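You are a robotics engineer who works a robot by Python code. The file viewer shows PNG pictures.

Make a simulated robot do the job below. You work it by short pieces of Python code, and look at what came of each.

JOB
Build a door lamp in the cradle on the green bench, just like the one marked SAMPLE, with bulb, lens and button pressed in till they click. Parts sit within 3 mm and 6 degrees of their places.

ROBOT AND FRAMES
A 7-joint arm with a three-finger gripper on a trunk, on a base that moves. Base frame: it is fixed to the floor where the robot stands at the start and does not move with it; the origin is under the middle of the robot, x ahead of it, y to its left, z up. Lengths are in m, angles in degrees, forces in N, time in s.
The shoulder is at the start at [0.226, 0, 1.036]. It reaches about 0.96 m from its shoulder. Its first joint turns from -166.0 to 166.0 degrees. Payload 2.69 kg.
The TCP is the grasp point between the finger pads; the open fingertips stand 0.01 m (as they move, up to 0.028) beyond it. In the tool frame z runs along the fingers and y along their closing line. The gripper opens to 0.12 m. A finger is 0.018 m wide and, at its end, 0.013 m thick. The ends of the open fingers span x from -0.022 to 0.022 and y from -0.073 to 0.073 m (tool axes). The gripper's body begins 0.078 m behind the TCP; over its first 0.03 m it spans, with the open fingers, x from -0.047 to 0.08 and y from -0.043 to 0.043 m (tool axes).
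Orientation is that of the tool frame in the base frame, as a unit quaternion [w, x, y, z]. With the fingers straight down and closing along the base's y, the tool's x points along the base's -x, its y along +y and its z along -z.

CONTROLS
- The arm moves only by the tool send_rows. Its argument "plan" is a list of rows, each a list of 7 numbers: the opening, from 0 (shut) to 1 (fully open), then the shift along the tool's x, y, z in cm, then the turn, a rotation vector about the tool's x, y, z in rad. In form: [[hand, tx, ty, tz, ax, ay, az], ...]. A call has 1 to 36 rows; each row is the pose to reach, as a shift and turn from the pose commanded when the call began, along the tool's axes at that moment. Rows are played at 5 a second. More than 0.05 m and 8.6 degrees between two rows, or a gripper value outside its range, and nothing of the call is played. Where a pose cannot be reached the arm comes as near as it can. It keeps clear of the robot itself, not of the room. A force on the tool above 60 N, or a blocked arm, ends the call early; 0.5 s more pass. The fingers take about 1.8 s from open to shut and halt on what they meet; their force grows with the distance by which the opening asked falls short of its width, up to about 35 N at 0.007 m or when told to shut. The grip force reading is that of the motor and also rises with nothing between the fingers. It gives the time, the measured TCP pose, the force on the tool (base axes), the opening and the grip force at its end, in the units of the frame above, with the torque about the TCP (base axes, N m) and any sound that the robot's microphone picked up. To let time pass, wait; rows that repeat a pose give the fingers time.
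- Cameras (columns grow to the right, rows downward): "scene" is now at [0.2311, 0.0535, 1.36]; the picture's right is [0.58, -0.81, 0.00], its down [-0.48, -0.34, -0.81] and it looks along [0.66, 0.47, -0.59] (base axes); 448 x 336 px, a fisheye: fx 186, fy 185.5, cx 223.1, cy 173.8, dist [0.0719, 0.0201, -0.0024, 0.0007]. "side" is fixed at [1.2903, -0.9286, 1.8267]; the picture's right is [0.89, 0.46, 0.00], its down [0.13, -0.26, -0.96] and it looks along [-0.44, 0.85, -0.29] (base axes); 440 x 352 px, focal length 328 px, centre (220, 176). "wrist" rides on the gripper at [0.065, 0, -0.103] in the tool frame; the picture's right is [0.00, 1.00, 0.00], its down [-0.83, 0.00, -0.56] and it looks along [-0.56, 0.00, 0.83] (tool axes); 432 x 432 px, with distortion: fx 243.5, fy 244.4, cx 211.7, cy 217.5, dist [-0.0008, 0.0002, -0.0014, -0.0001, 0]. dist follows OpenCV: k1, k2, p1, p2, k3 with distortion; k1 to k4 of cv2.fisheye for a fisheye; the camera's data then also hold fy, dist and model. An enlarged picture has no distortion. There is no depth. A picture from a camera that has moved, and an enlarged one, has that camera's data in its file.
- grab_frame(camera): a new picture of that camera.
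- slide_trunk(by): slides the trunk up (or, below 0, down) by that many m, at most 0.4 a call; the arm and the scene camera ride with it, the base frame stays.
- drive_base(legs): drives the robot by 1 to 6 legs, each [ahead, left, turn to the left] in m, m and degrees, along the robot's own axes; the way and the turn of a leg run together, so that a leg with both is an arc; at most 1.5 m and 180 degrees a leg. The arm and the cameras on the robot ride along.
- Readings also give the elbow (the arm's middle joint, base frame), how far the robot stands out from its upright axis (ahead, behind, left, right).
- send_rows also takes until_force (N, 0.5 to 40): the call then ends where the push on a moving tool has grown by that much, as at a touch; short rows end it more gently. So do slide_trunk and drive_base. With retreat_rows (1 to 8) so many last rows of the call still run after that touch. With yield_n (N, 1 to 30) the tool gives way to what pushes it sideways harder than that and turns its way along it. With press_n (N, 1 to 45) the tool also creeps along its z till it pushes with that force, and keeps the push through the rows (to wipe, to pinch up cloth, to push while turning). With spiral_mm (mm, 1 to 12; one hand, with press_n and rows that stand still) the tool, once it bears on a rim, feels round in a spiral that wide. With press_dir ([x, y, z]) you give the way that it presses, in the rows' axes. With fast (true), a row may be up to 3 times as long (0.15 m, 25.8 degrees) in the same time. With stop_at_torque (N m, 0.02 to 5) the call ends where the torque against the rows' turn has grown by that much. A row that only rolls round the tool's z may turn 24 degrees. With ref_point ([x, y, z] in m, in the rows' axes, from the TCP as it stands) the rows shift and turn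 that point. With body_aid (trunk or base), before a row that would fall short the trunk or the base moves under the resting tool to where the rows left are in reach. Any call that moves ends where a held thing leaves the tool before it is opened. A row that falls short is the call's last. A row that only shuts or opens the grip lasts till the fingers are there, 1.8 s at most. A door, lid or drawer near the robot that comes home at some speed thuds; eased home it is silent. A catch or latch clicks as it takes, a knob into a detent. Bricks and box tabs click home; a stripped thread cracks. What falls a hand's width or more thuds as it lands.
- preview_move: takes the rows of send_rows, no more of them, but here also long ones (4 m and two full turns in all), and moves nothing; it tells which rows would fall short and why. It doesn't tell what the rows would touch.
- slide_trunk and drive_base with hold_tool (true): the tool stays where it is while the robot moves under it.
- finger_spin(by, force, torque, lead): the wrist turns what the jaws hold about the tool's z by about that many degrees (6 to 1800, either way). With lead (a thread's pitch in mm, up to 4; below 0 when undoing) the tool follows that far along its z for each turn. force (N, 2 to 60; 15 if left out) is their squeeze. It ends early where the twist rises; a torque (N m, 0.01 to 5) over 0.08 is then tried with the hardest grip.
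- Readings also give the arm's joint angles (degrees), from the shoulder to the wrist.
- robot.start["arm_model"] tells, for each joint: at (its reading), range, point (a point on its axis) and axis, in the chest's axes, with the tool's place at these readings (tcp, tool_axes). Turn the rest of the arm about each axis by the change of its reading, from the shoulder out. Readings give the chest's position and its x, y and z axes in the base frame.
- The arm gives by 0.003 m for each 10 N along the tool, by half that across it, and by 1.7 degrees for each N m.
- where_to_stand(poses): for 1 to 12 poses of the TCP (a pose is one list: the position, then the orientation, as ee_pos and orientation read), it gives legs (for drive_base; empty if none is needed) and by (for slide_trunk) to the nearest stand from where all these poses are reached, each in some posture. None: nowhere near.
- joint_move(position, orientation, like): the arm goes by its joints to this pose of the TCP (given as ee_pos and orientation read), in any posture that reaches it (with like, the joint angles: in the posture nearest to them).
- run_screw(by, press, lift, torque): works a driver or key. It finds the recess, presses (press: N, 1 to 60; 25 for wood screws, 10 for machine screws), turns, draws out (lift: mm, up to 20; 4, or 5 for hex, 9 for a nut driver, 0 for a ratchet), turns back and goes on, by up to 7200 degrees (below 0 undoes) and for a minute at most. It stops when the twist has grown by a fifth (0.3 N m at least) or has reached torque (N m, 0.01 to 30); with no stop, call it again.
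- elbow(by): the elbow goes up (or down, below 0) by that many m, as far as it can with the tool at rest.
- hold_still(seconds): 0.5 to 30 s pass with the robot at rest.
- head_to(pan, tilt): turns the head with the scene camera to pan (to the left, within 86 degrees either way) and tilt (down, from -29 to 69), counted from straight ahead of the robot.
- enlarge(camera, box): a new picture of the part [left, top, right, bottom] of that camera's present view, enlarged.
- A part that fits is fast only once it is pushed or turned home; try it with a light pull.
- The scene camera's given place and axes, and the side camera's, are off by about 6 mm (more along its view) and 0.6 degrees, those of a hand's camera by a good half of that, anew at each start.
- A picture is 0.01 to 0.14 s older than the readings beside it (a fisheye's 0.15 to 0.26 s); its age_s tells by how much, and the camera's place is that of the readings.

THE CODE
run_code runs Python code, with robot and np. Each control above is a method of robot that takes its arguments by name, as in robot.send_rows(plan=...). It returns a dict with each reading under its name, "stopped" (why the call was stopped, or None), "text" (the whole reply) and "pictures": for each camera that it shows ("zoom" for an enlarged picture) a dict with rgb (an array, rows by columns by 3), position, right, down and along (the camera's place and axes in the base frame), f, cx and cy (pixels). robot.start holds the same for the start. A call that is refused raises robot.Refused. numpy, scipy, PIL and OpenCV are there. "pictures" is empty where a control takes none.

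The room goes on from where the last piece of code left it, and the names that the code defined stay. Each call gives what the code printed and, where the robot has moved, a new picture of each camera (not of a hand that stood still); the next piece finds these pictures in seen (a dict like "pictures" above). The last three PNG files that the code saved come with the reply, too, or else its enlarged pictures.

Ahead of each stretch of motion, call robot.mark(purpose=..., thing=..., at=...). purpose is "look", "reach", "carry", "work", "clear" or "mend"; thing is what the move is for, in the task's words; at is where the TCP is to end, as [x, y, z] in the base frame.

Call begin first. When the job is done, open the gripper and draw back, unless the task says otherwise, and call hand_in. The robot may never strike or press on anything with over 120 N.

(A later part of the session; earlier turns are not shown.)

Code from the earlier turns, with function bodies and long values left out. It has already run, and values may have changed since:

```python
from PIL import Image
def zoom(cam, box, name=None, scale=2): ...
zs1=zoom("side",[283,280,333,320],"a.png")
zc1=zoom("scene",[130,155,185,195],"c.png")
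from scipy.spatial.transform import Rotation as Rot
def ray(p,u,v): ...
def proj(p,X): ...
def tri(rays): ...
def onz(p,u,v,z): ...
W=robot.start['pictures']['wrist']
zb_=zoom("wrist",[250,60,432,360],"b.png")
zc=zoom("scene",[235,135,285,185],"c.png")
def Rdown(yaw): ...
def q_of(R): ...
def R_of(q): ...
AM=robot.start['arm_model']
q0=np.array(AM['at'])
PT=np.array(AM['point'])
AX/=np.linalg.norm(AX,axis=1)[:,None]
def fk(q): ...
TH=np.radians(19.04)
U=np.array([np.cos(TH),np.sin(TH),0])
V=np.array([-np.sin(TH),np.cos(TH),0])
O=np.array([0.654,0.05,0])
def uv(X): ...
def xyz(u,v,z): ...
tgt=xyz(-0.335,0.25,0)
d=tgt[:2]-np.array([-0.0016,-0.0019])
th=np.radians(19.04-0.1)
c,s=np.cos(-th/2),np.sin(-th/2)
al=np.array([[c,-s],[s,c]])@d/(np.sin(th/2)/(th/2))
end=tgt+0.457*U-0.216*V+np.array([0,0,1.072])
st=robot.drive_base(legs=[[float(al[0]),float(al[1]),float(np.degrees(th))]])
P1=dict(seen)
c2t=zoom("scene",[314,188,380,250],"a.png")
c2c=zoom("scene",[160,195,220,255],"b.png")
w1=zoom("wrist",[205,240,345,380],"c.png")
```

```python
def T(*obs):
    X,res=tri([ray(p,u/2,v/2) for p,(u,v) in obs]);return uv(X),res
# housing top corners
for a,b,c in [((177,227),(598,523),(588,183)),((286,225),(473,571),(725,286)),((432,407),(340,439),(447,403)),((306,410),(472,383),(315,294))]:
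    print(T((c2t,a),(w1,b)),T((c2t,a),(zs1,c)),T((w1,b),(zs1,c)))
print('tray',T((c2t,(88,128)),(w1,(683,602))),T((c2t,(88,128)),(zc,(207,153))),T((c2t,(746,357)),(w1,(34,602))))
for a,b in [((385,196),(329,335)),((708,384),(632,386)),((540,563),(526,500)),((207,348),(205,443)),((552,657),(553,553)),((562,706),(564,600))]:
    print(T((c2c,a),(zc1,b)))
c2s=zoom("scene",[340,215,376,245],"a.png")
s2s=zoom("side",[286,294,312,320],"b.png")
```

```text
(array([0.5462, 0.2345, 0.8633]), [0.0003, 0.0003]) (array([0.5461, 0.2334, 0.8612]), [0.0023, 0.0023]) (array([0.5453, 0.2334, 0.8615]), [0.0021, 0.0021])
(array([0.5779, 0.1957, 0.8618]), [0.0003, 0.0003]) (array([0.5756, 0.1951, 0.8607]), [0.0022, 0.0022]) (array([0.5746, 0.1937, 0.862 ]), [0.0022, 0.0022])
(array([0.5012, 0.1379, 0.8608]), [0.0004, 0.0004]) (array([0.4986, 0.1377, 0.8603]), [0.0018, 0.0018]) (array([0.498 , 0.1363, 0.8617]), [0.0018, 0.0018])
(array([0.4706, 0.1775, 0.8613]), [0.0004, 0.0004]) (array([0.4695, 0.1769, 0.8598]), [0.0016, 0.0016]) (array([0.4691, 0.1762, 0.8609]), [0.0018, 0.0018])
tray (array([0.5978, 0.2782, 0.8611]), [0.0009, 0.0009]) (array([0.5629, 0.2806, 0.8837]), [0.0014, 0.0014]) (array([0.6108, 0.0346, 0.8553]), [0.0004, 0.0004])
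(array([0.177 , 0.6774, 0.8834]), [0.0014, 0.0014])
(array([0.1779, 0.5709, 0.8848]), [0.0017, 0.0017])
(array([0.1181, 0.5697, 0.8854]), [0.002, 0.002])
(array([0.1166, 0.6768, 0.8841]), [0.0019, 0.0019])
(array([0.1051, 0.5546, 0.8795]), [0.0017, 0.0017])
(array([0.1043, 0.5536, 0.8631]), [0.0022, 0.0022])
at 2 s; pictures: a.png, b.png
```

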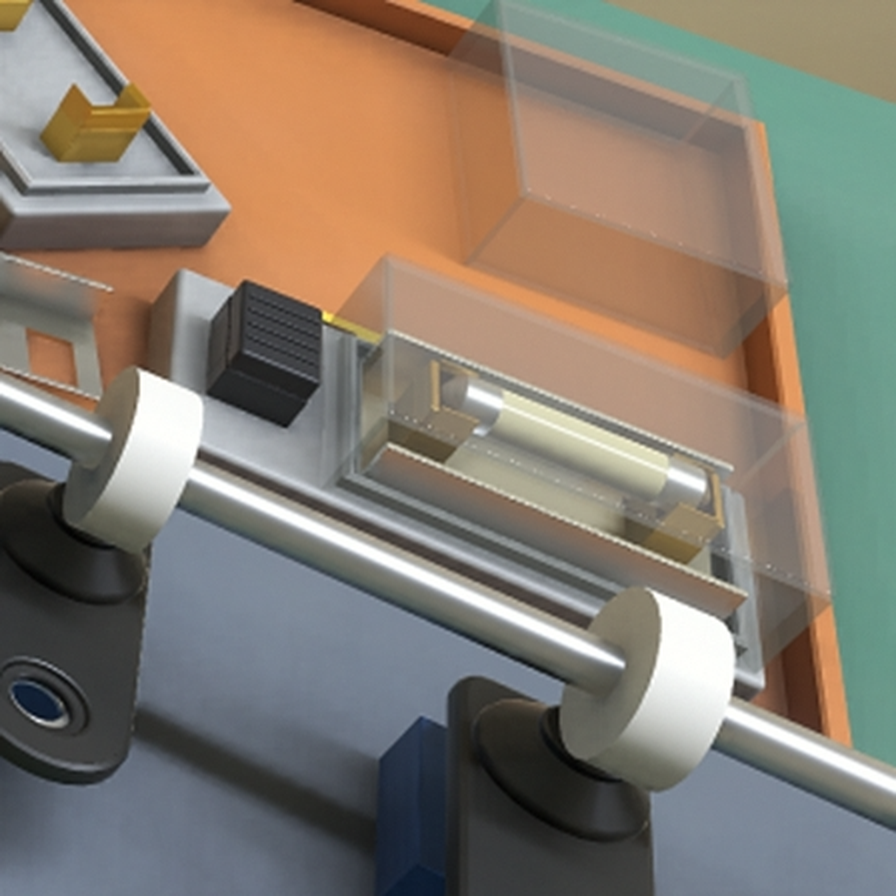

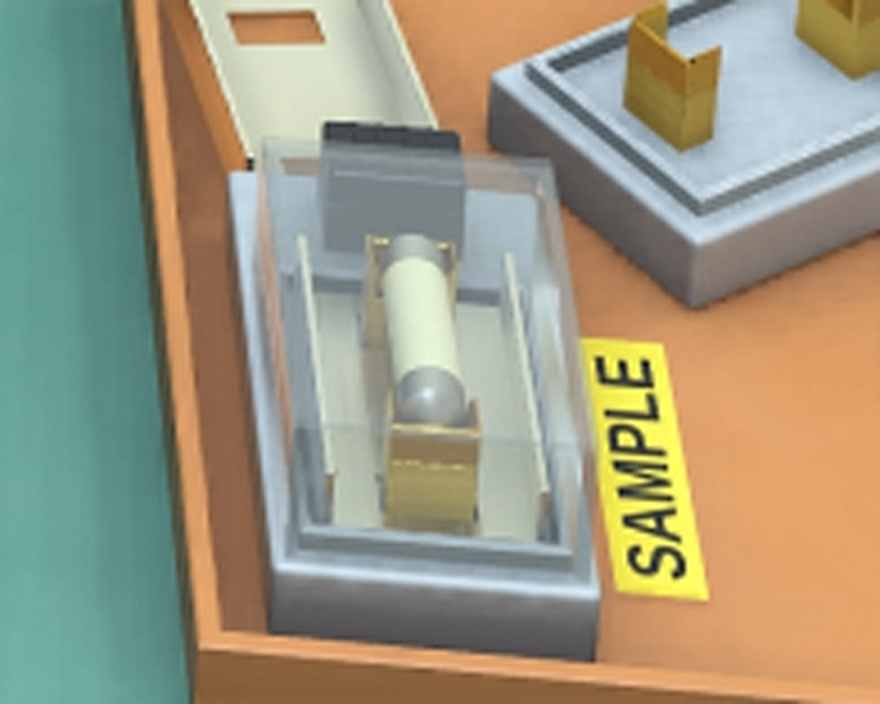

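```python
from scipy.interpolate import PchipInterpolator
from scipy.spatial.transform import Slerp
def Rb(yaw): return Rdown(19.04+yaw)
def pose(s=None):
    s=s or st
    return np.array(s['ee_pos']),R_of(s['orientation'])
def rel_row(p0,R0,p,R,hand):
    return [float(np.clip(hand,0,1))]+list(map(float,R0.inv().apply(p-p0)*100))+list(map(float,(R0.inv()*R).as_rotvec()))
HAND=1.0
def path_rows(wps,R1=None,hand=None,step=0.04,rstep=7.0,rot_span=(0,1),hand_span=(0,0.8),start=None,hold=1,minrows=3):
    p0,R0=start or pose()
    R1=R0 if R1 is None else R1
    h1=HAND if hand is None else hand
    P=np.array([p0]+[np.array(w,float) for w in wps])
    s=np.r_[0,np.cumsum(np.maximum(np.linalg.norm(np.diff(P,axis=0),axis=1),1e-6))];s/=s[-1]
    f=PchipInterpolator(s,P,axis=0)
    sl=Slerp([0,1],Rot.concatenate([R0,R1]))
    for n in range(minrows,80):
        t=np.arange(n+1)/n
        a=min(0.5,3.0/n)
        e=np.where(t<a,t*t/(2*a),np.where(t>1-a,(1-a)-(1-t)**2/(2*a),t-a/2))/(1-a)
        X=f(e);k=np.clip((e-rot_span[0])/(rot_span[1]-rot_span[0]),0,1);Rs=sl(k)
        if np.linalg.norm(np.diff(X,axis=0),axis=1).max()<=step and np.degrees((Rs[:-1].inv()*Rs[1:]).magnitude()).max()<=rstep: break
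    hk=np.clip((t-hand_span[0])/(hand_span[1]-hand_span[0]),0,1)
    rows=[rel_row(p0,R0,X[i],Rs[i],HAND+(h1-HAND)*hk[i]) for i in range(1,n+1)]
    return rows+[rows[-1]]*hold
def show(s):
    p,R=pose(s);M=R.as_matrix()
    yaw=np.degrees(np.arctan2(-M[1,0],-M[0,0]))-19.04
    print('t',s['time'],'uvz',uv(p),'yaw %.2f'%yaw,'tilt',np.degrees([M[:,2]@U,M[:,2]@V]).round(2),'F',s['ft_force'],'T',s['ft_torque'],'w',s['gripper_width'],'g',s['grip_force'])
    print('   q',s['joint angles'],'elbow',uv(s['elbow']),'chest z',s['chest position'][2],'stopped:',s['stopped'])
    known=('time','ee_pos','orientation','ft_force','ft_torque','gripper_width','grip_force','joint angles','elbow:','trunk travel','robot x','stands out','chest','head pan')
    for l in s['text'].split('\n'):
        if not l.startswith(known): print('   >>',l)
def send(rows,**kw):
    global st,HAND
    st=robot.send_rows(plan=rows,**kw);HAND=rows[-1][0];show(st);return st
show(st)
rows=path_rows([xyz(0.36,0.11,1.068),xyz(0.48,0.165,1.02),xyz(0.523,0.186,0.94),xyz(0.523,0.186,0.875)],Rb(36.9),hand=0.6)
print(len(rows));print(robot.preview_move(plan=rows))
p0,R0=pose()
print(R0.inv().apply(P1['wrist']['position']-p0),R0.inv().apply(np.array([P1['wrist'][k] for k in('right','down','along')])))
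pa,Ra=pose(robot.start)
print(Ra.inv().apply(W['position']-pa),Ra.inv().apply(np.array([W[k] for k in('right','down','along')])))
print(st['ee_pos'],st['orientation'])
```

```text
t 2.4 uvz [0.1229 0.0327 1.0716] yaw 0.19 tilt [-0.11  0.02] F [0.7, -0.4, 1.9] T [-0.03, -0.06, 0.01] w 0.12 g 0.1
   q [-20.6, 105.4, 51.7, 120.9, -125.3, -112.1, -112.8] elbow [0.2204 0.3476 1.1537] chest z 1.0361 stopped: None
19
{'stopped': None, 'text': 'every row is in reach', 'every row is in reach': '', 'pictures': {}}
[ 0.066   0.0008 -0.104 ] [[ 0.0041  1.      0.0009]
 [-0.8307  0.004  -0.5566]
 [-0.5568  0.0014  0.8307]]
[ 0.0645 -0.002  -0.104 ] [[ 0.0024  1.     -0.0017]
 [-0.8325  0.0011 -0.5539]
 [-0.5539  0.0028  0.8325]]
[0.7595, 0.121, 1.0716] [-0.001, -0.167, 0.986, 0.0]
at 2 s; pictures: scene, wrist, side
```

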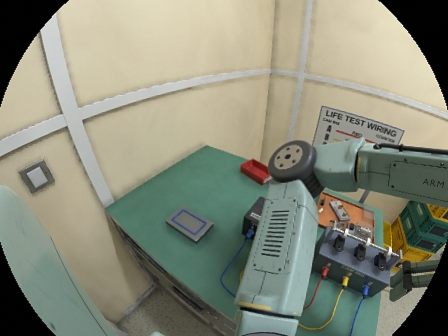

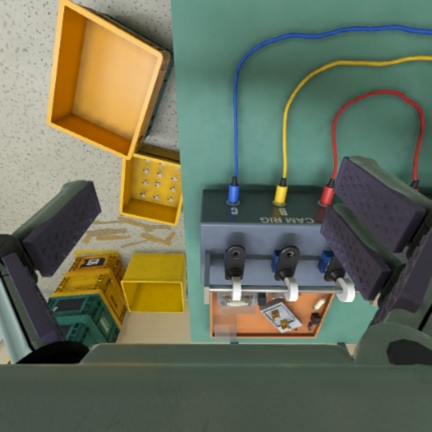

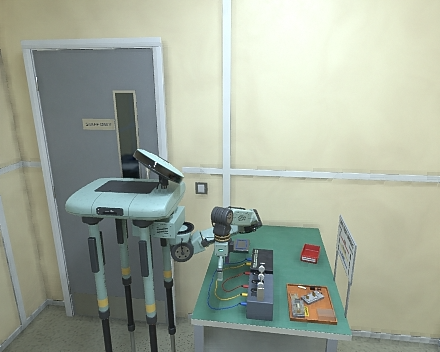

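```python
CH=np.array([0.3752,0.2197,1.0358]);RCH=Rot.from_euler('z',19.12,degrees=True)
def fkw(s):
    p,R,pts,_=fk(np.array(s['joint angles']))
    return CH+RCH.apply(p),RCH*Rot.from_matrix(R)
CMD=(fkw(st)[0],Rdown(19.12+0.057))
print(CMD[0])
LOG=[]
def go(wps,R1=None,hand=None,kw={},**k):
    global CMD
    rows=path_rows(wps,R1,hand,start=CMD,**k)
    return play(rows,**kw)
def play(rows,**kw):
    global CMD
    s=send(rows,**kw)
    p0,R0=CMD;r=rows[-1]
    CMD=(p0+R0.apply(np.array(r[1:4])/100),R0*Rot.from_rotvec(r[4:7]))
    pm,Rm=pose(s);pf,Rf=fkw(s)
    print('   cmd',uv(CMD[0]),'meas-cmd mm',((uv(pm)-uv(CMD[0]))*1000).round(1),'fk-cmd',((uv(pf)-uv(CMD[0]))*1000).round(1),'rot(fk)',np.degrees((CMD[1].inv()*Rf).as_rotvec()).round(2))
    LOG.append((CMD,{k:v for k,v in s.items() if k!='pictures'}))
    return s
robot.mark(purpose="reach",thing="lamp housing",at=list(map(float,xyz(0.523,0.186,0.875))))
go([xyz(0.36,0.11,1.068),xyz(0.47,0.16,1.02)],Rb(25),hand=0.8)
```

```text
[0.7576 0.1222 1.0714]
t 5.6 uvz [0.4708 0.1606 1.0193] yaw 25.01 tilt [-0.1  -0.35] F [-0.1, 0.3, 0.6] T [0.02, -0.02, -0.03] w 0.0966 g 0.1
   q [-28.7, 106.3, 77.3, 71.7, -102.3, -106.6, -71.7] elbow [0.213  0.384  1.1432] chest z 1.0362 stopped: None
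   >> joints allow a turn about the tool's z of: [240.0, -100.0]
   cmd [0.47 0.16 1.02] meas-cmd mm [ 0.8  0.6 -0.7] fk-cmd [-0.2  0.7 -0.2] rot(fk) [ 0.22  0.15 -0.1 ]
at 6 s; pictures: scene, wrist, side
```

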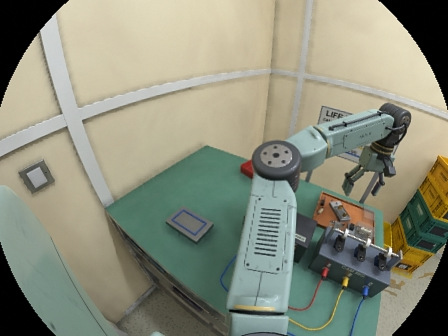

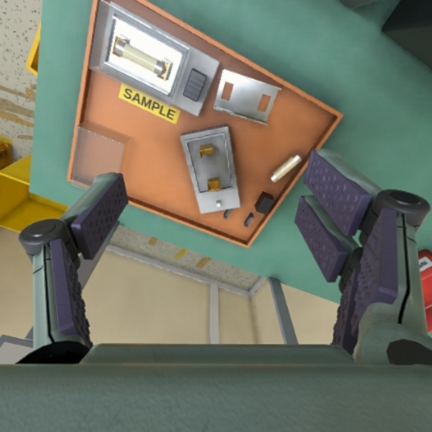

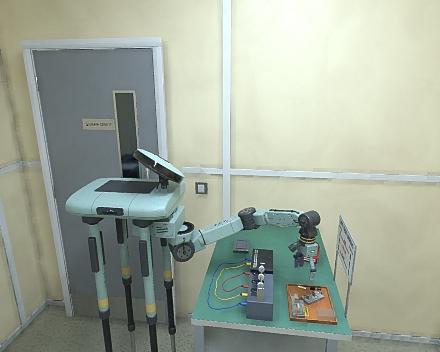

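```python
VIEWS={}
def wz(key,box,name=None):
    p=zoom("wrist",box,name);p['cmd']=CMD;p['st']={k:v for k,v in st.items() if k!='pictures'};p['box']=box
    VIEWS[key]=p;return p
def wfull(key):
    p=robot.grab_frame(camera="wrist")['pictures']['wrist'];p['cmd']=CMD;p['st']={k:v for k,v in st.items() if k!='pictures'}
    VIEWS[key]=p;return p
wfull('A')
wz('A_sample',[85,0,225,140],'a.png');wz('A_hous',[165,115,280,230],'b.png');wz('A_refl',[205,55,295,145],'c.png')
for k in VIEWS: print({a:b for a,b in VIEWS[k].items() if a not in('rgb','cmd','st')})
```

```text
{'position': array([1.0005, 0.3093, 1.1237]), 'right': array([-0.6998,  0.7143, -0.0028]), 'down': array([0.5939, 0.5841, 0.5532]), 'along': array([ 0.3968,  0.3855, -0.833 ]), 'f': 243.5, 'cx': 211.7, 'cy': 217.5, 'fy': 244.4, 'dist': array([-0.0008,  0.0002, -0.0014, -0.0001,  0.    ]), 'model': 'radial', 'age_s': 0.03}
{'position': array([1.0005, 0.3093, 1.1237]), 'right': array([-0.6998,  0.7143, -0.0028]), 'down': array([0.5939, 0.5841, 0.5532]), 'along': array([ 0.3968,  0.3855, -0.833 ]), 'f': 751.8, 'cx': 390.9, 'cy': 668.4, 'age_s': 0.03, 'box': [85, 0, 225, 140]}
{'position': array([1.0005, 0.3093, 1.1237]), 'right': array([-0.6998,  0.7143, -0.0028]), 'down': array([0.5939, 0.5841, 0.5532]), 'along': array([ 0.3968,  0.3855, -0.833 ]), 'f': 914.0, 'cx': 175.3, 'cy': 383.9, 'age_s': 0.03, 'box': [165, 115, 280, 230]}
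{'position': array([1.0005, 0.3093, 1.1237]), 'right': array([-0.6998,  0.7143, -0.0028]), 'down': array([0.5939, 0.5841, 0.5532]), 'along': array([ 0.3968,  0.3855, -0.833 ]), 'f': 1168.7, 'cx': 32.1, 'cy': 776.8, 'age_s': 0.03, 'box': [205, 55, 295, 145]}
at 6 s; pictures: a.png, b.png, c.png
```

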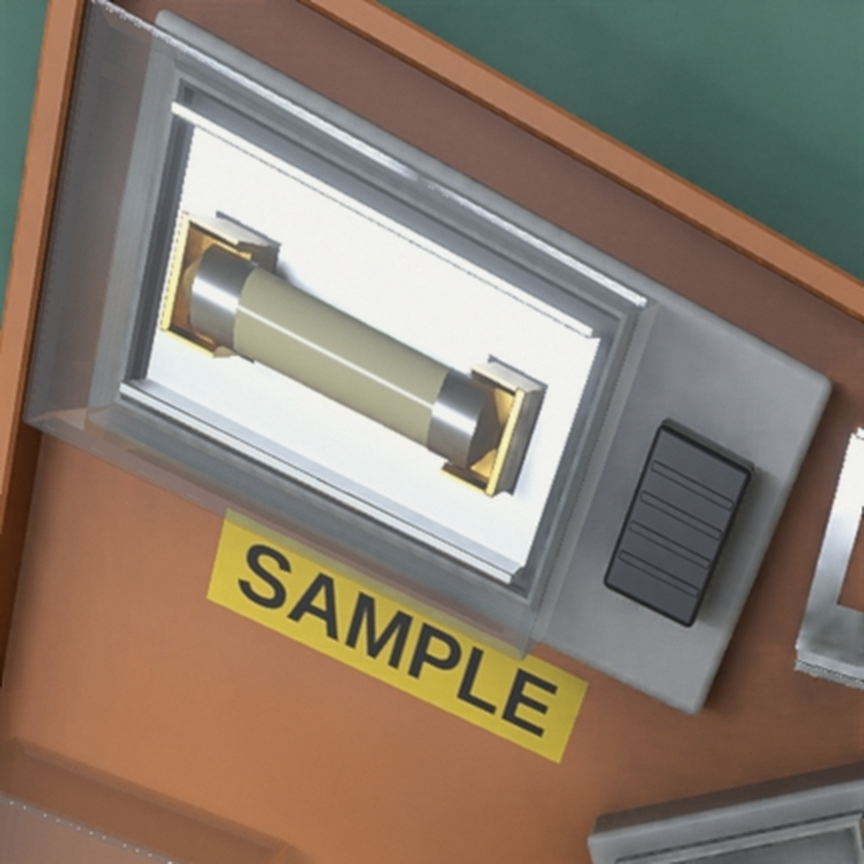

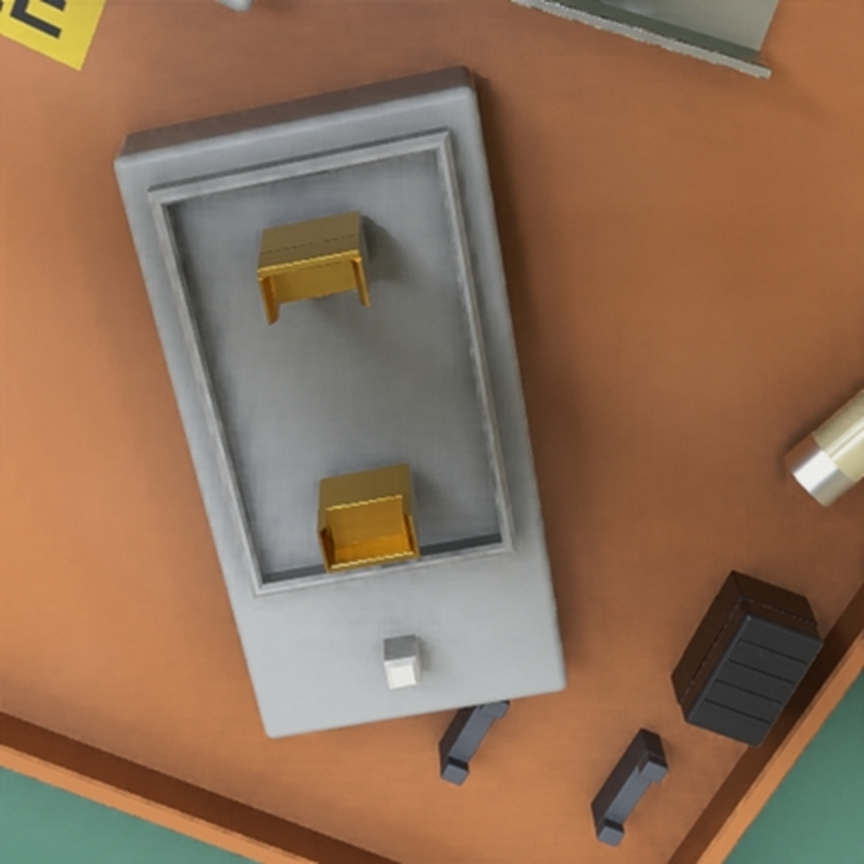

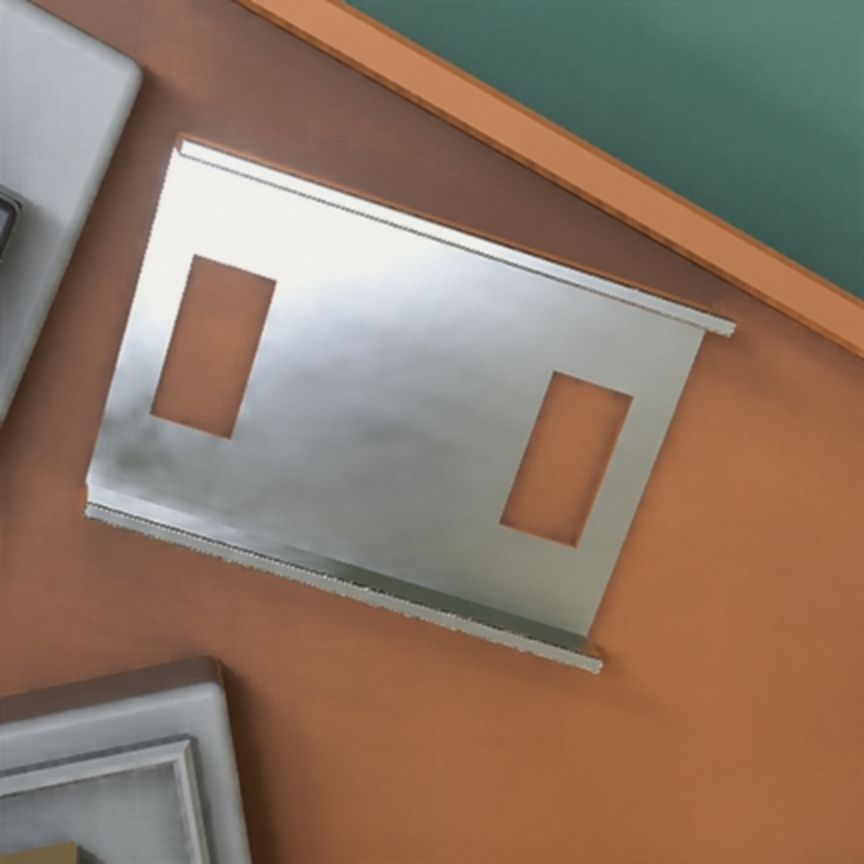

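```python
wz('A_lens',[60,110,150,200],'a.png');wz('A_bulb',[235,100,355,220],'b.png')
wz('A_thumb',[50,160,150,260]);wz('A_fing',[285,140,405,260])
im=np.hstack([VIEWS['A_thumb']['rgb'],VIEWS['A_fing']['rgb']]);Image.fromarray(im).resize((1728,864),Image.LANCZOS).save('c.png')
A=VIEWS['A_hous']
for a,b,c in [((177,227),(598,523),(566,690)),((286,225),(473,571),(268,738)),((432,407),(340,439),(114,160)),((306,410),(472,383),(474,84))]:
    print(T((A,c),(w1,b)),T((A,c),(c2t,a)),uv(onz(A,c[0]/2,c[1]/2,0.861)))
```

```text
(array([0.5362, 0.2297, 0.8693]), [0.0007, 0.0007]) (array([0.54  , 0.2329, 0.8659]), [0.0029, 0.0029]) [0.5404 0.2321 0.861 ]
(array([0.5647, 0.1901, 0.8703]), [0.0014, 0.0014]) (array([0.5721, 0.1936, 0.8629]), [0.0037, 0.0037]) [0.5706 0.1908 0.861 ]
(array([0.4877, 0.1332, 0.8712]), [0.0014, 0.0014]) (array([0.4913, 0.136 , 0.8667]), [0.0045, 0.0045]) [0.4913 0.1318 0.861 ]
(array([0.4582, 0.1722, 0.8712]), [0.0009, 0.0009]) (array([0.4608, 0.1757, 0.8671]), [0.004, 0.004]) [0.4603 0.173  0.861 ]
at 6 s; pictures: a.png, b.png, c.png
```

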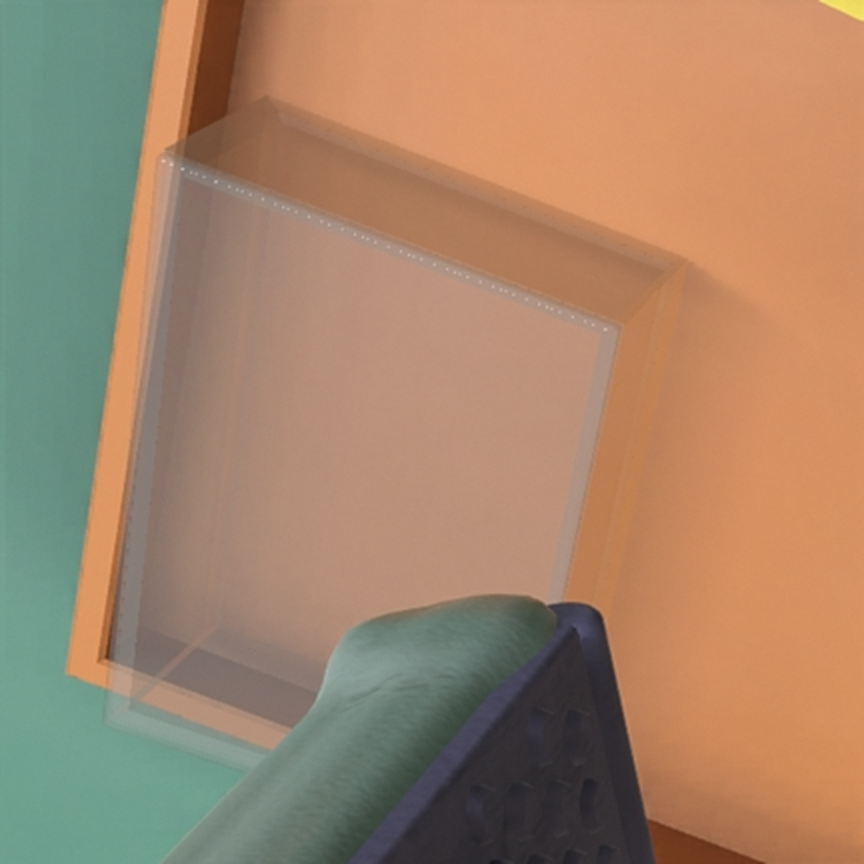

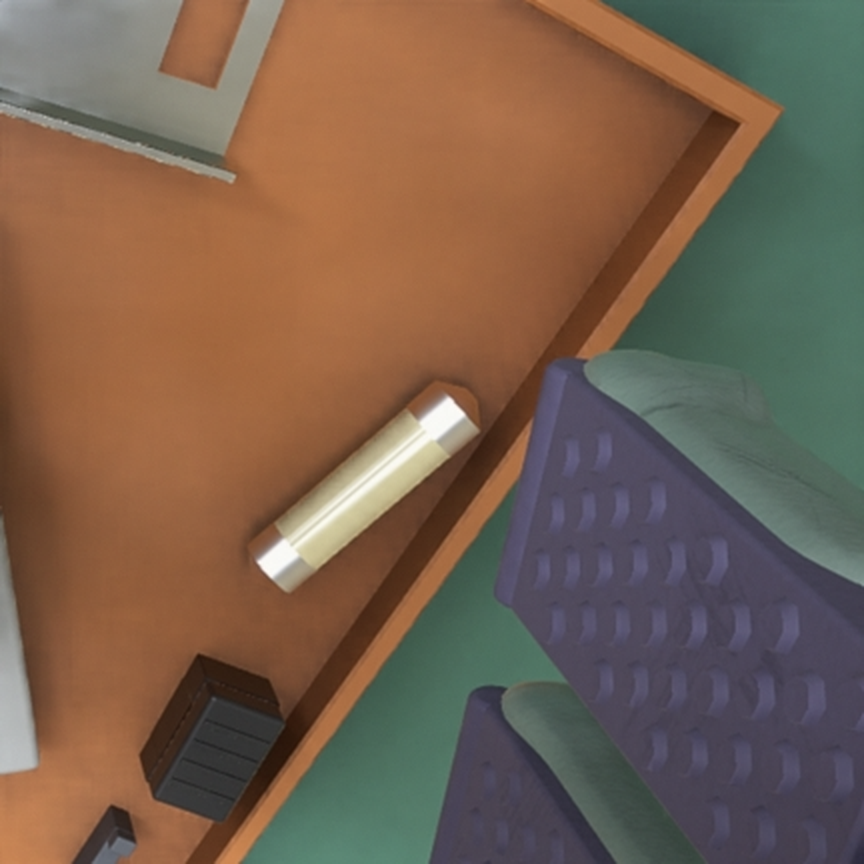

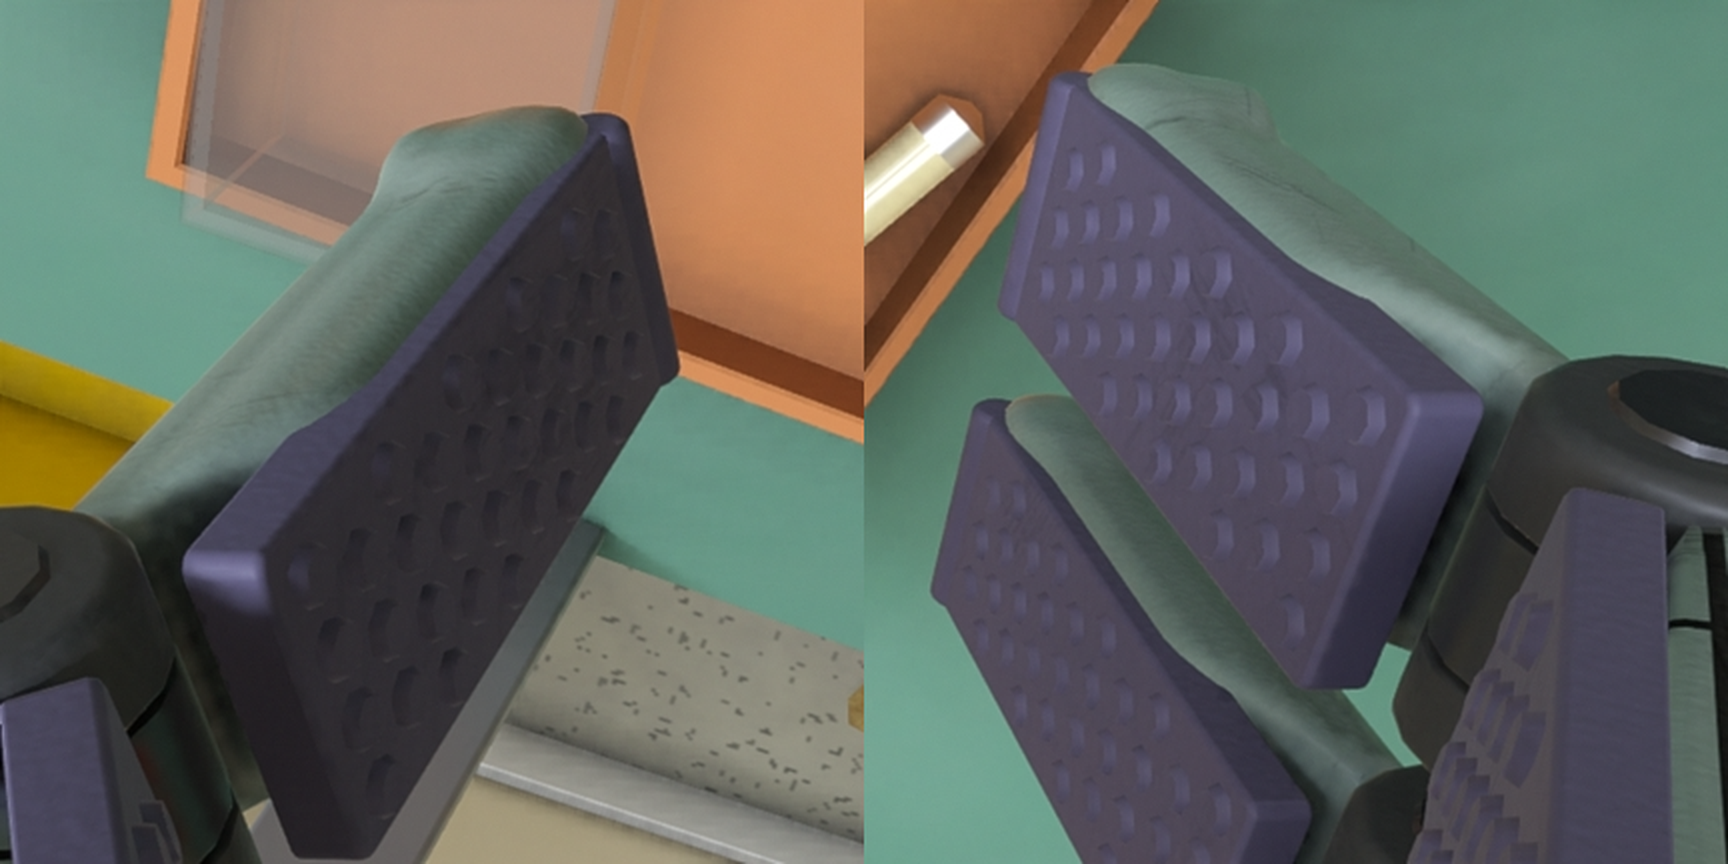

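```python
go([xyz(0.505,0.177,0.985),xyz(0.514,0.181,0.94)],Rb(36.6),hand=0.58,step=0.03)
wfull('B');
```

```text
t 7.1 uvz [0.5143 0.1813 0.9401] yaw 36.60 tilt [0.19 0.26] F [0.0, 0.0, -1.1] T [0.01, -0.02, 0.01] w 0.0693 g 0.0
   q [-27.1, 100.6, 83.1, 66.2, -96.9, -100.6, -76.8] elbow [0.2214 0.3802 1.1055] chest z 1.0345 stopped: None
   >> joints allow a turn about the tool's z of: [240.0, -90.0]
   cmd [0.514 0.181 0.94 ] meas-cmd mm [0.3 0.3 0.1] fk-cmd [-0.1 -0.4  0.7] rot(fk) [-0.13 -0.12  0.08]
at 7 s; pictures: scene, wrist, side
```

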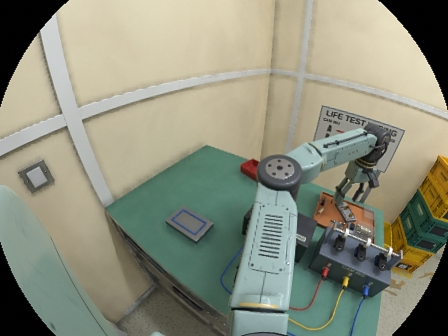

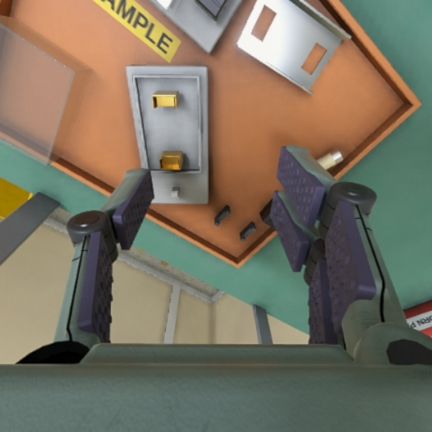

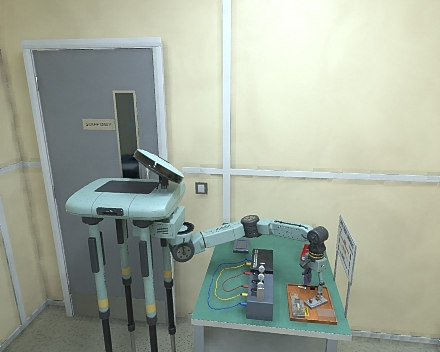

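```python
wz('B_hous',[90,55,250,215],'a.png')
s3=zoom("side",[280,255,350,325],"b.png")
c3=zoom("scene",[314,178,386,250],"c.png")
```

```text
at 7 s; pictures: a.png, b.png, c.png
```

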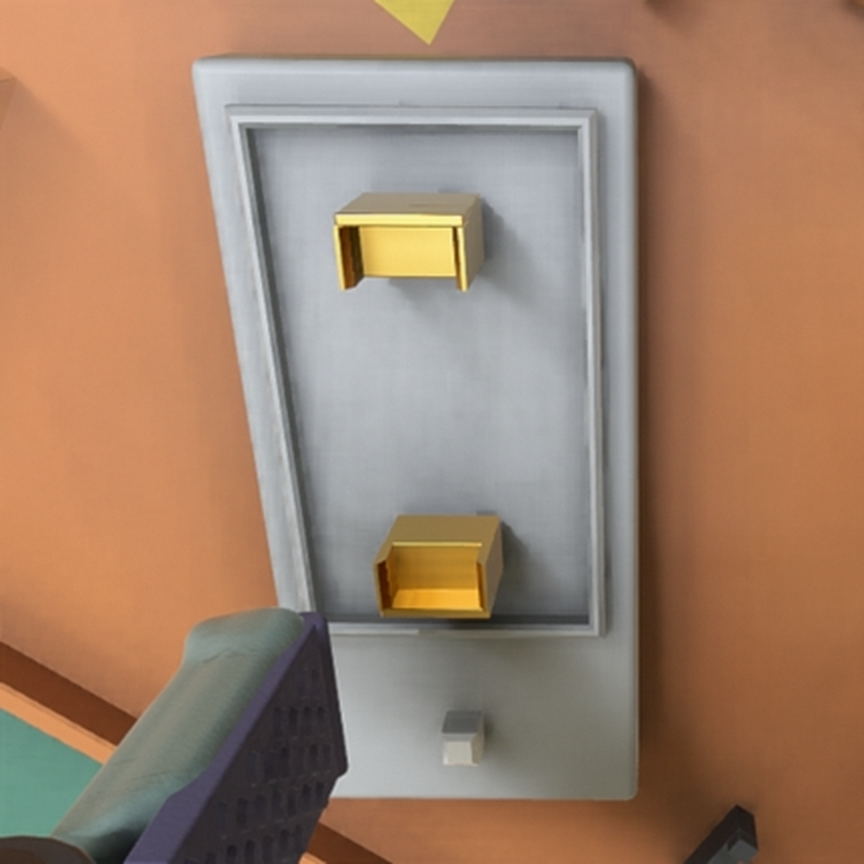

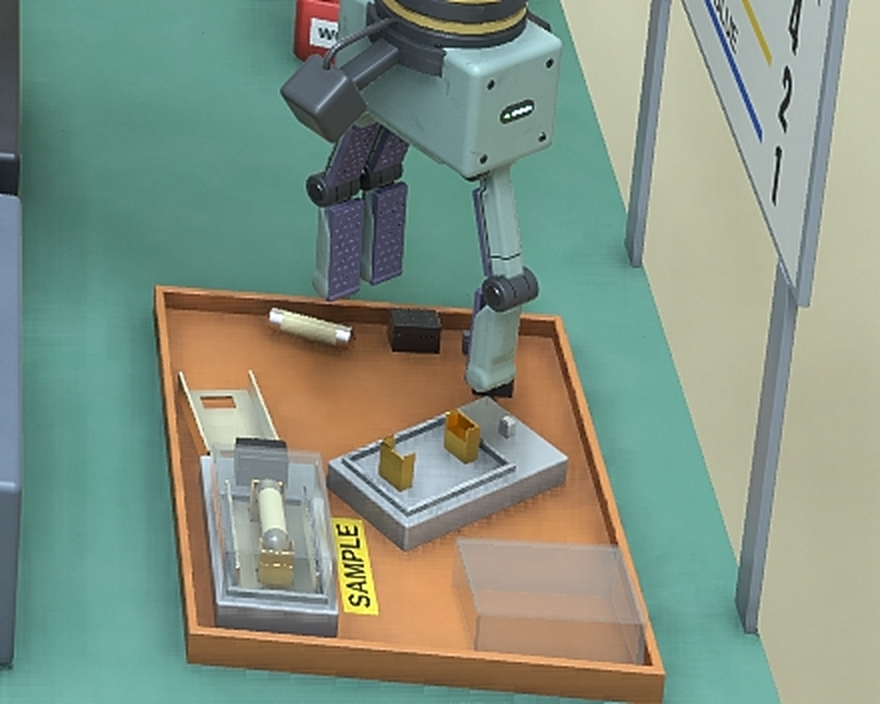

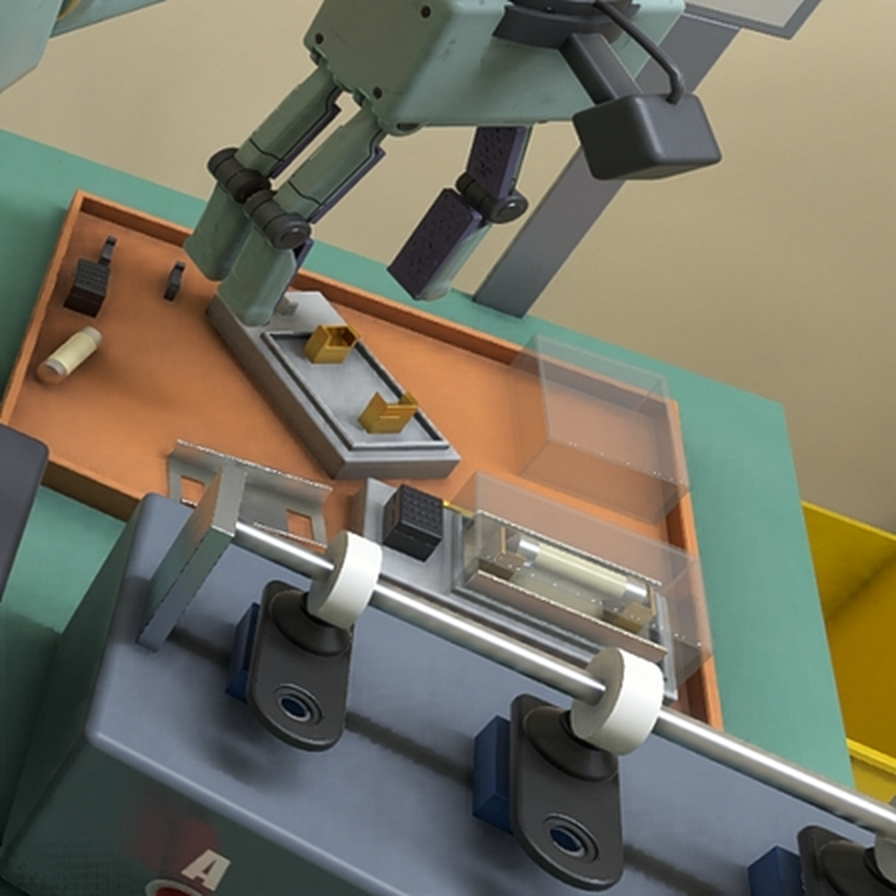

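```python
wz('B_refl',[225,0,425,200],'a.png');wz('B_lens',[0,0,200,200],'b.png');wz('B_fing',[195,135,335,275],'c.png');
```

```text
at 7 s; pictures: a.png, b.png, c.png
```

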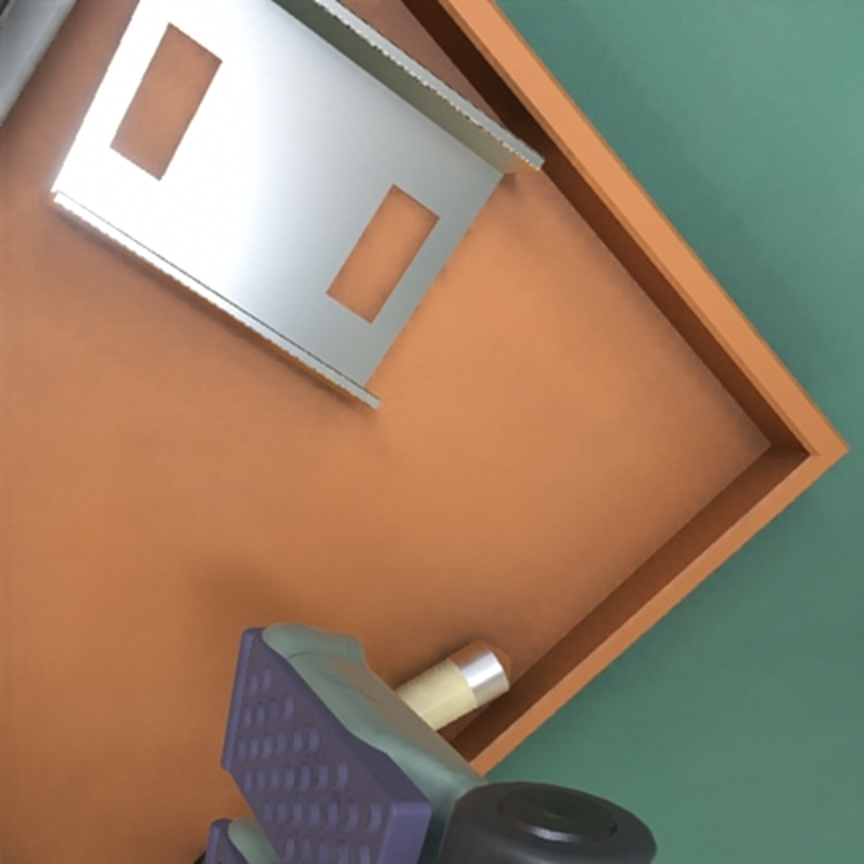

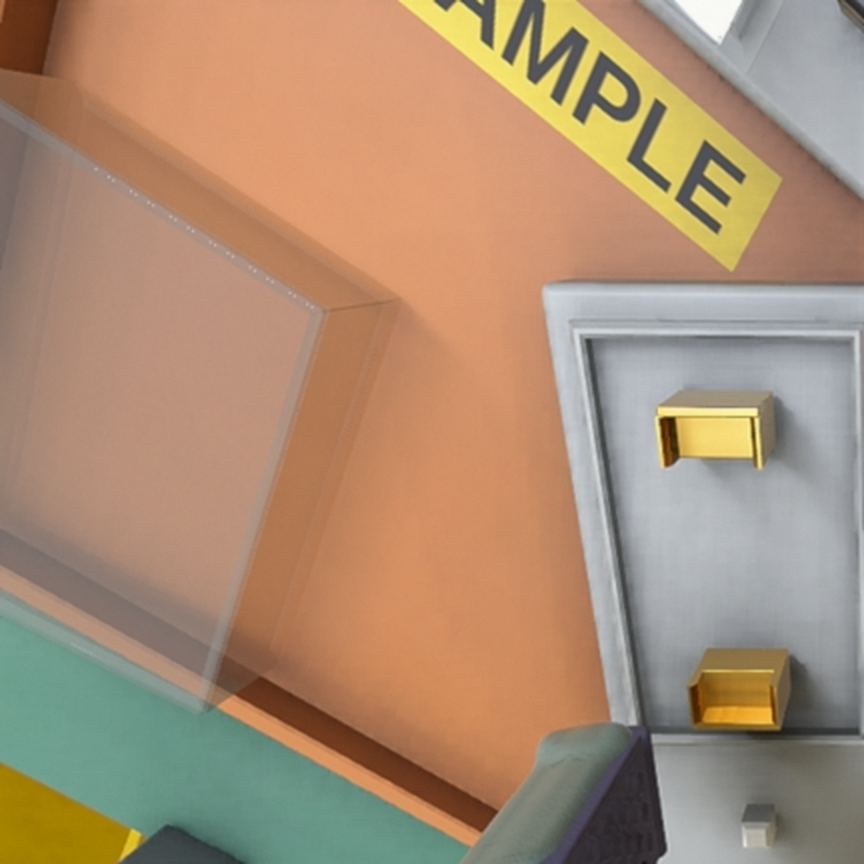

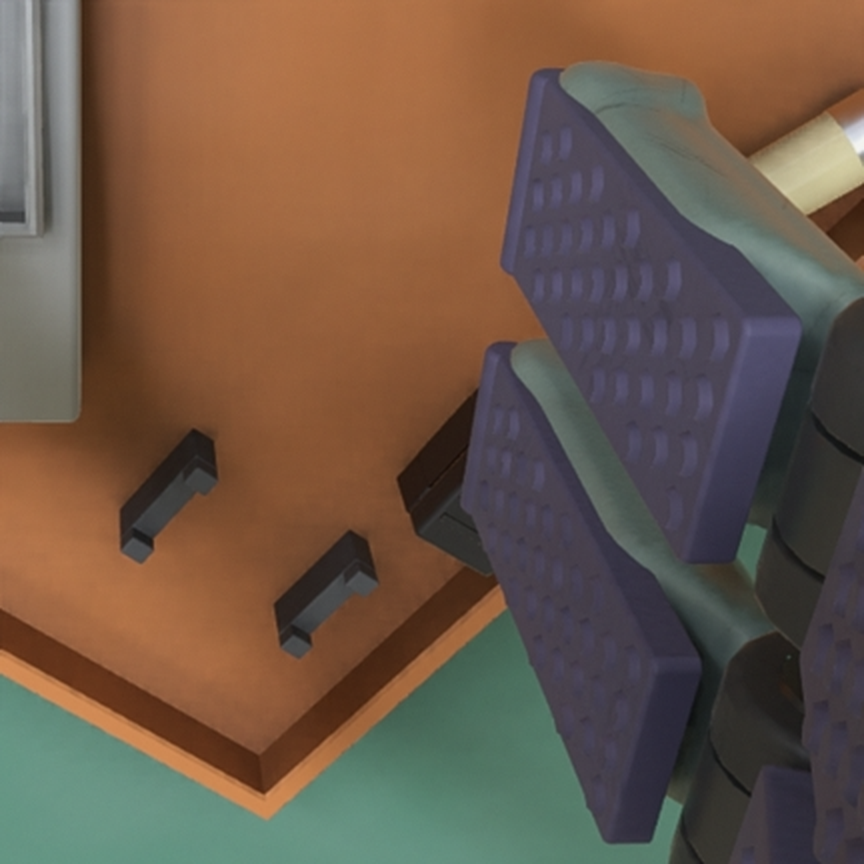

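```python
from scipy.optimize import least_squares
RUV=Rot.from_euler('z',-19.04,degrees=True)
def bpose(c): return uv(c[0]),RUV*c[1]
POSES={}
def regpose(name,cmd,s):
    pm,Rm=pose(s);pf,Rf=fkw(s)
    p=0.5*cmd[0]+0.2*pm+0.3*pf
    R=Rot.concatenate([cmd[1],Rm,Rf]).mean([0.3,0.3,0.4])
    POSES[name]=bpose((p,R))
st1={'ee_pos':[0.7595,0.121,1.0716],'orientation':[-0.001,-0.167,0.986,0.0],'joint angles':list(q0)}
regpose('Z',(np.array([0.7576,0.1222,1.0714]),Rdown(19.177)),st1)
VIEWS['Z_tray']=w1;VIEWS['Z_f']=zb_
for k in 'AB': regpose(k,VIEWS[k]['cmd'],VIEWS[k]['st'])
def nrm(key,u,v):
    p=VIEWS[key];return np.array([(u/2-p['cx'])/p['f'],(v/2-p['cy'])/p['f']])
OBS=[]
def ob(name,*lst):
    for key,u,v in lst: OBS.append((name,key.split('_')[0],nrm(key,u,v),2.0/2/VIEWS[key]['f']+0.0004))
ob('w1a',('A_refl',194,255),('B_refl',170,23));ob('w1b',('A_refl',277,281),('B_refl',222,61));ob('w1c',('A_refl',231,438),('B_refl',160,180));ob('w1d',('A_refl',150,413),('B_refl',110,146))
ob('w2a',('A_refl',554,371),('B_refl',393,184),);ob('w2b',('A_refl',633,397),('B_refl',440,217));ob('w2c',('A_refl',576,547),('B_refl',371,323));ob('w2d',('A_refl',499,523),('B_refl',327,293))
ob('t_nl',('A_bulb',783,110),('B_refl',850,449));ob('t_nli',('A_bulb',741,124),('B_refl',811,455))
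ob('t_fl',('B_fing',268,821),('Z_tray',683,602));ob('t_fli',('B_fing',265,793),('Z_tray',675,595))
ob('t_fr',('A_lens',66,673),('Z_tray',34,602));ob('t_fri',('A_lens',101,659),('Z_tray',44,595))
ob('s1',('A_sample',588,682),('B_lens',782,178));ob('s2',('A_sample',560,763),('B_lens',733,271),('A_hous',79,70),('B_hous',429,45))
ob('lensT1',('A_lens',619,326),('B_lens',324,311));ob('lensB1',('A_lens',691,260),('B_lens',401,299))
ob('butB',('A_hous',671,677),('B_fing',397,478))
ob('blk1',('A_hous',642,728),('B_fing',351,530));ob('blk1b',('A_hous',615,846),('B_fing',298,659));ob('blk2b',('A_hous',460,785),('B_fing',139,563))
PADS=[]
def pad(key,w,lst):
    for (u,v),x,sgn,prox in lst: PADS.append((key.split('_')[0],nrm(key,u,v),x,sgn*w/2,prox))
pad('A_fing',0.096,[((189,78),.022,1,0),((135,310),.004,1,0),((111,405),-.004,1,0),((67,597),-.022,1,0),((544,398),.022,1,1),((433,686),.004,1,1)])
pad('A_thumb',0.096,[((627,120),.009,-1,0),((679,376),-.009,-1,0),((262,556),.009,-1,1),((368,858),-.009,-1,1)])
pad('B_fing',0.0696,[((533,72),.022,1,0),((501,268),.004,1,0),((488,346),-.004,1,0),((461,508),-.022,1,0),((745,322),.022,1,1),((686,562),.004,1,1),((655,660),-.004,1,1),((606,842),-.022,1,1)])
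pad('B_hous',0.0696,[((326,617),.009,-1,0),((347,770),-.009,-1,0)])
pad('Z_f',0.12,[((603,281),.022,1,0),((558,417),-.004,1,0),((533,492),-.022,1,0),((812,435),.022,1,1),((743,553),.004,1,1),((718,622),-.004,1,1),((664,689),-.022,1,1)])
RC0=Rot.from_matrix(np.array([[0.003,1,0],[-0.8316,0.0025,-0.5553],[-0.5553,0.002,0.8316]]).T);TC0=np.array([0.065,-0.0003,-0.1035])
EXTRA=[lambda X:[(X['t_nl'][2]-X[k][2])/0.0002 for k in('t_nli','t_fl','t_fli','t_fr','t_fri')],
       lambda X:[(X['w1a'][2]-X[k][2])/0.0002 for k in('w1b','w1c','w1d','w2a','w2b','w2c','w2d')],
       lambda X:[(X['s1'][2]-X[k][2])/0.0005 for k in('s2','butB','blk1','lensB1')]]
CAL={}
def BA(verbose=True):
    names=sorted({o[0] for o in OBS});vs=sorted({o[1] for o in OBS});pv=sorted({p[0] for p in PADS})
    X0=[]
    for n in names:
        rs=[(POSES[v][0]+POSES[v][1].apply(TC0),(POSES[v][1]*RC0).apply(np.r_[xy,1])/np.linalg.norm(np.r_[xy,1])) for m,v,xy,_ in OBS if m==n]
        X0.append(tri(rs)[0])
    def unpack(x):
        tc=TC0+x[:3];rc=RC0*Rot.from_rotvec(x[3:6]);i=6
        ps={}
        for v in vs: ps[v]=(POSES[v][0]+x[i:i+3],POSES[v][1]*Rot.from_rotvec(x[i+3:i+6]));i+=6
        zt=dict(zip(pv,x[i:i+len(pv)]));i+=len(pv)
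        misc=x[i:i+3];i+=3
        return tc,rc,ps,zt,misc,dict(zip(names,x[i:].reshape(-1,3)))
    def res(x):
        tc,rc,ps,zt,misc,X=unpack(x);r=[]
        cams={v:(ps[v][0]+ps[v][1].apply(tc),(ps[v][1]*rc).as_matrix()) for v in vs}
        for n,v,xy,sg in OBS:
            c=(X[n]-cams[v][0])@cams[v][1];r+=list((c[:2]/c[2]-xy)/sg)
        M=rc.as_matrix()
        for v,xy,px,py,prox in PADS:
            c=(np.array([px,py+np.sign(py)*(misc[1]+prox*misc[2]),zt[v]-prox*misc[0]])-tc)@M;r+=list((c[:2]/c[2]-xy)/0.004)
        r+=list(x[:3]/0.003)+list(x[3:6]/np.radians(0.35))
        for j in range(len(vs)): r+=list(x[6+6*j:9+6*j]/0.0004)+list(x[9+6*j:12+6*j]/np.radians(0.1))
        r.append((zt['Z']-0.01)/0.0006);r.append(misc[1]/0.0005)
        for e in EXTRA: r+=list(e(X))
        return np.array(r)
    x0=np.r_[np.zeros(6+6*len(vs)),np.full(len(pv),0.02),[0.038,0,0],np.ravel(X0)]
    so=least_squares(res,x0,x_scale=0.001,loss='soft_l1',f_scale=2)
    tc,rc,ps,zt,misc,X=unpack(so.x)
    CAL.update(tc=tc,rc=rc,ps=ps,zt=zt,X=X,misc=misc)
    cov=np.linalg.inv(so.jac.T@so.jac)
    print('tc',tc,'+-',np.sqrt(np.diag(cov))[:3],'drot',np.degrees(so.x[3:6]),'+-',np.degrees(np.sqrt(np.diag(cov))[3:6]),'rms',np.sqrt(np.mean(so.fun**2)))
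    print('zt',{k:round(float(v),4) for k,v in zt.items()},misc)
    for j,v in enumerate(vs): print(v,(so.x[6+6*j:9+6*j]*1000).round(2),np.degrees(so.x[9+6*j:12+6*j]).round(2))
    for j,o in enumerate(OBS):
        if np.abs(so.fun[2*j:2*j+2]).max()>2.5: print('bad',o[0],o[1],so.fun[2*j:2*j+2])
    if verbose:
        for n in names: print(n,X[n])
BA()
```

```text
tc [ 0.0623 -0.0012 -0.0999] +- [0.0004 0.0004 0.0009] drot [-0.2135 -0.0558 -0.0797] +- [0.1345 0.1477 0.1068] rms 0.5780185074238373
zt {'A': 0.02, 'B': 0.0262, 'Z': 0.0099} [0.0459 0.0005 0.0019]
A [-0.09  0.16  0.06] [-0.01  0.02 -0.03]
B [ 0.07 -0.15 -0.05] [ 0.   -0.02  0.01]
Z [ 0.02 -0.01 -0.01] [-0.    0.    0.02]
blk1 [0.5459 0.2496 0.8553]
blk1b [0.5637 0.2531 0.8656]
blk2b [0.5647 0.2237 0.8642]
butB [0.5349 0.2487 0.8553]
lensB1 [0.5183 0.0865 0.8553]
lensT1 [0.5192 0.0856 0.8781]
s1 [0.4717 0.1241 0.8553]
s2 [0.4857 0.1243 0.8553]
t_fl [0.5936 0.2727 0.8643]
t_fli [0.589  0.2682 0.8643]
t_fr [0.5948 0.0332 0.8643]
t_fri [0.5911 0.0367 0.8643]
t_nl [0.4043 0.2714 0.8643]
t_nli [0.4083 0.2674 0.8643]
w1a [0.429  0.1534 0.8564]
w1b [0.4276 0.1618 0.8564]
w1c [0.4421 0.1642 0.8564]
w1d [0.4436 0.1557 0.8564]
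w2a [0.4227 0.1909 0.8564]
w2b [0.4212 0.1994 0.8564]
w2c [0.4359 0.2018 0.8564]
w2d [0.4373 0.1934 0.8564]
at 7 s; pictures: none, as the robot has not moved
```

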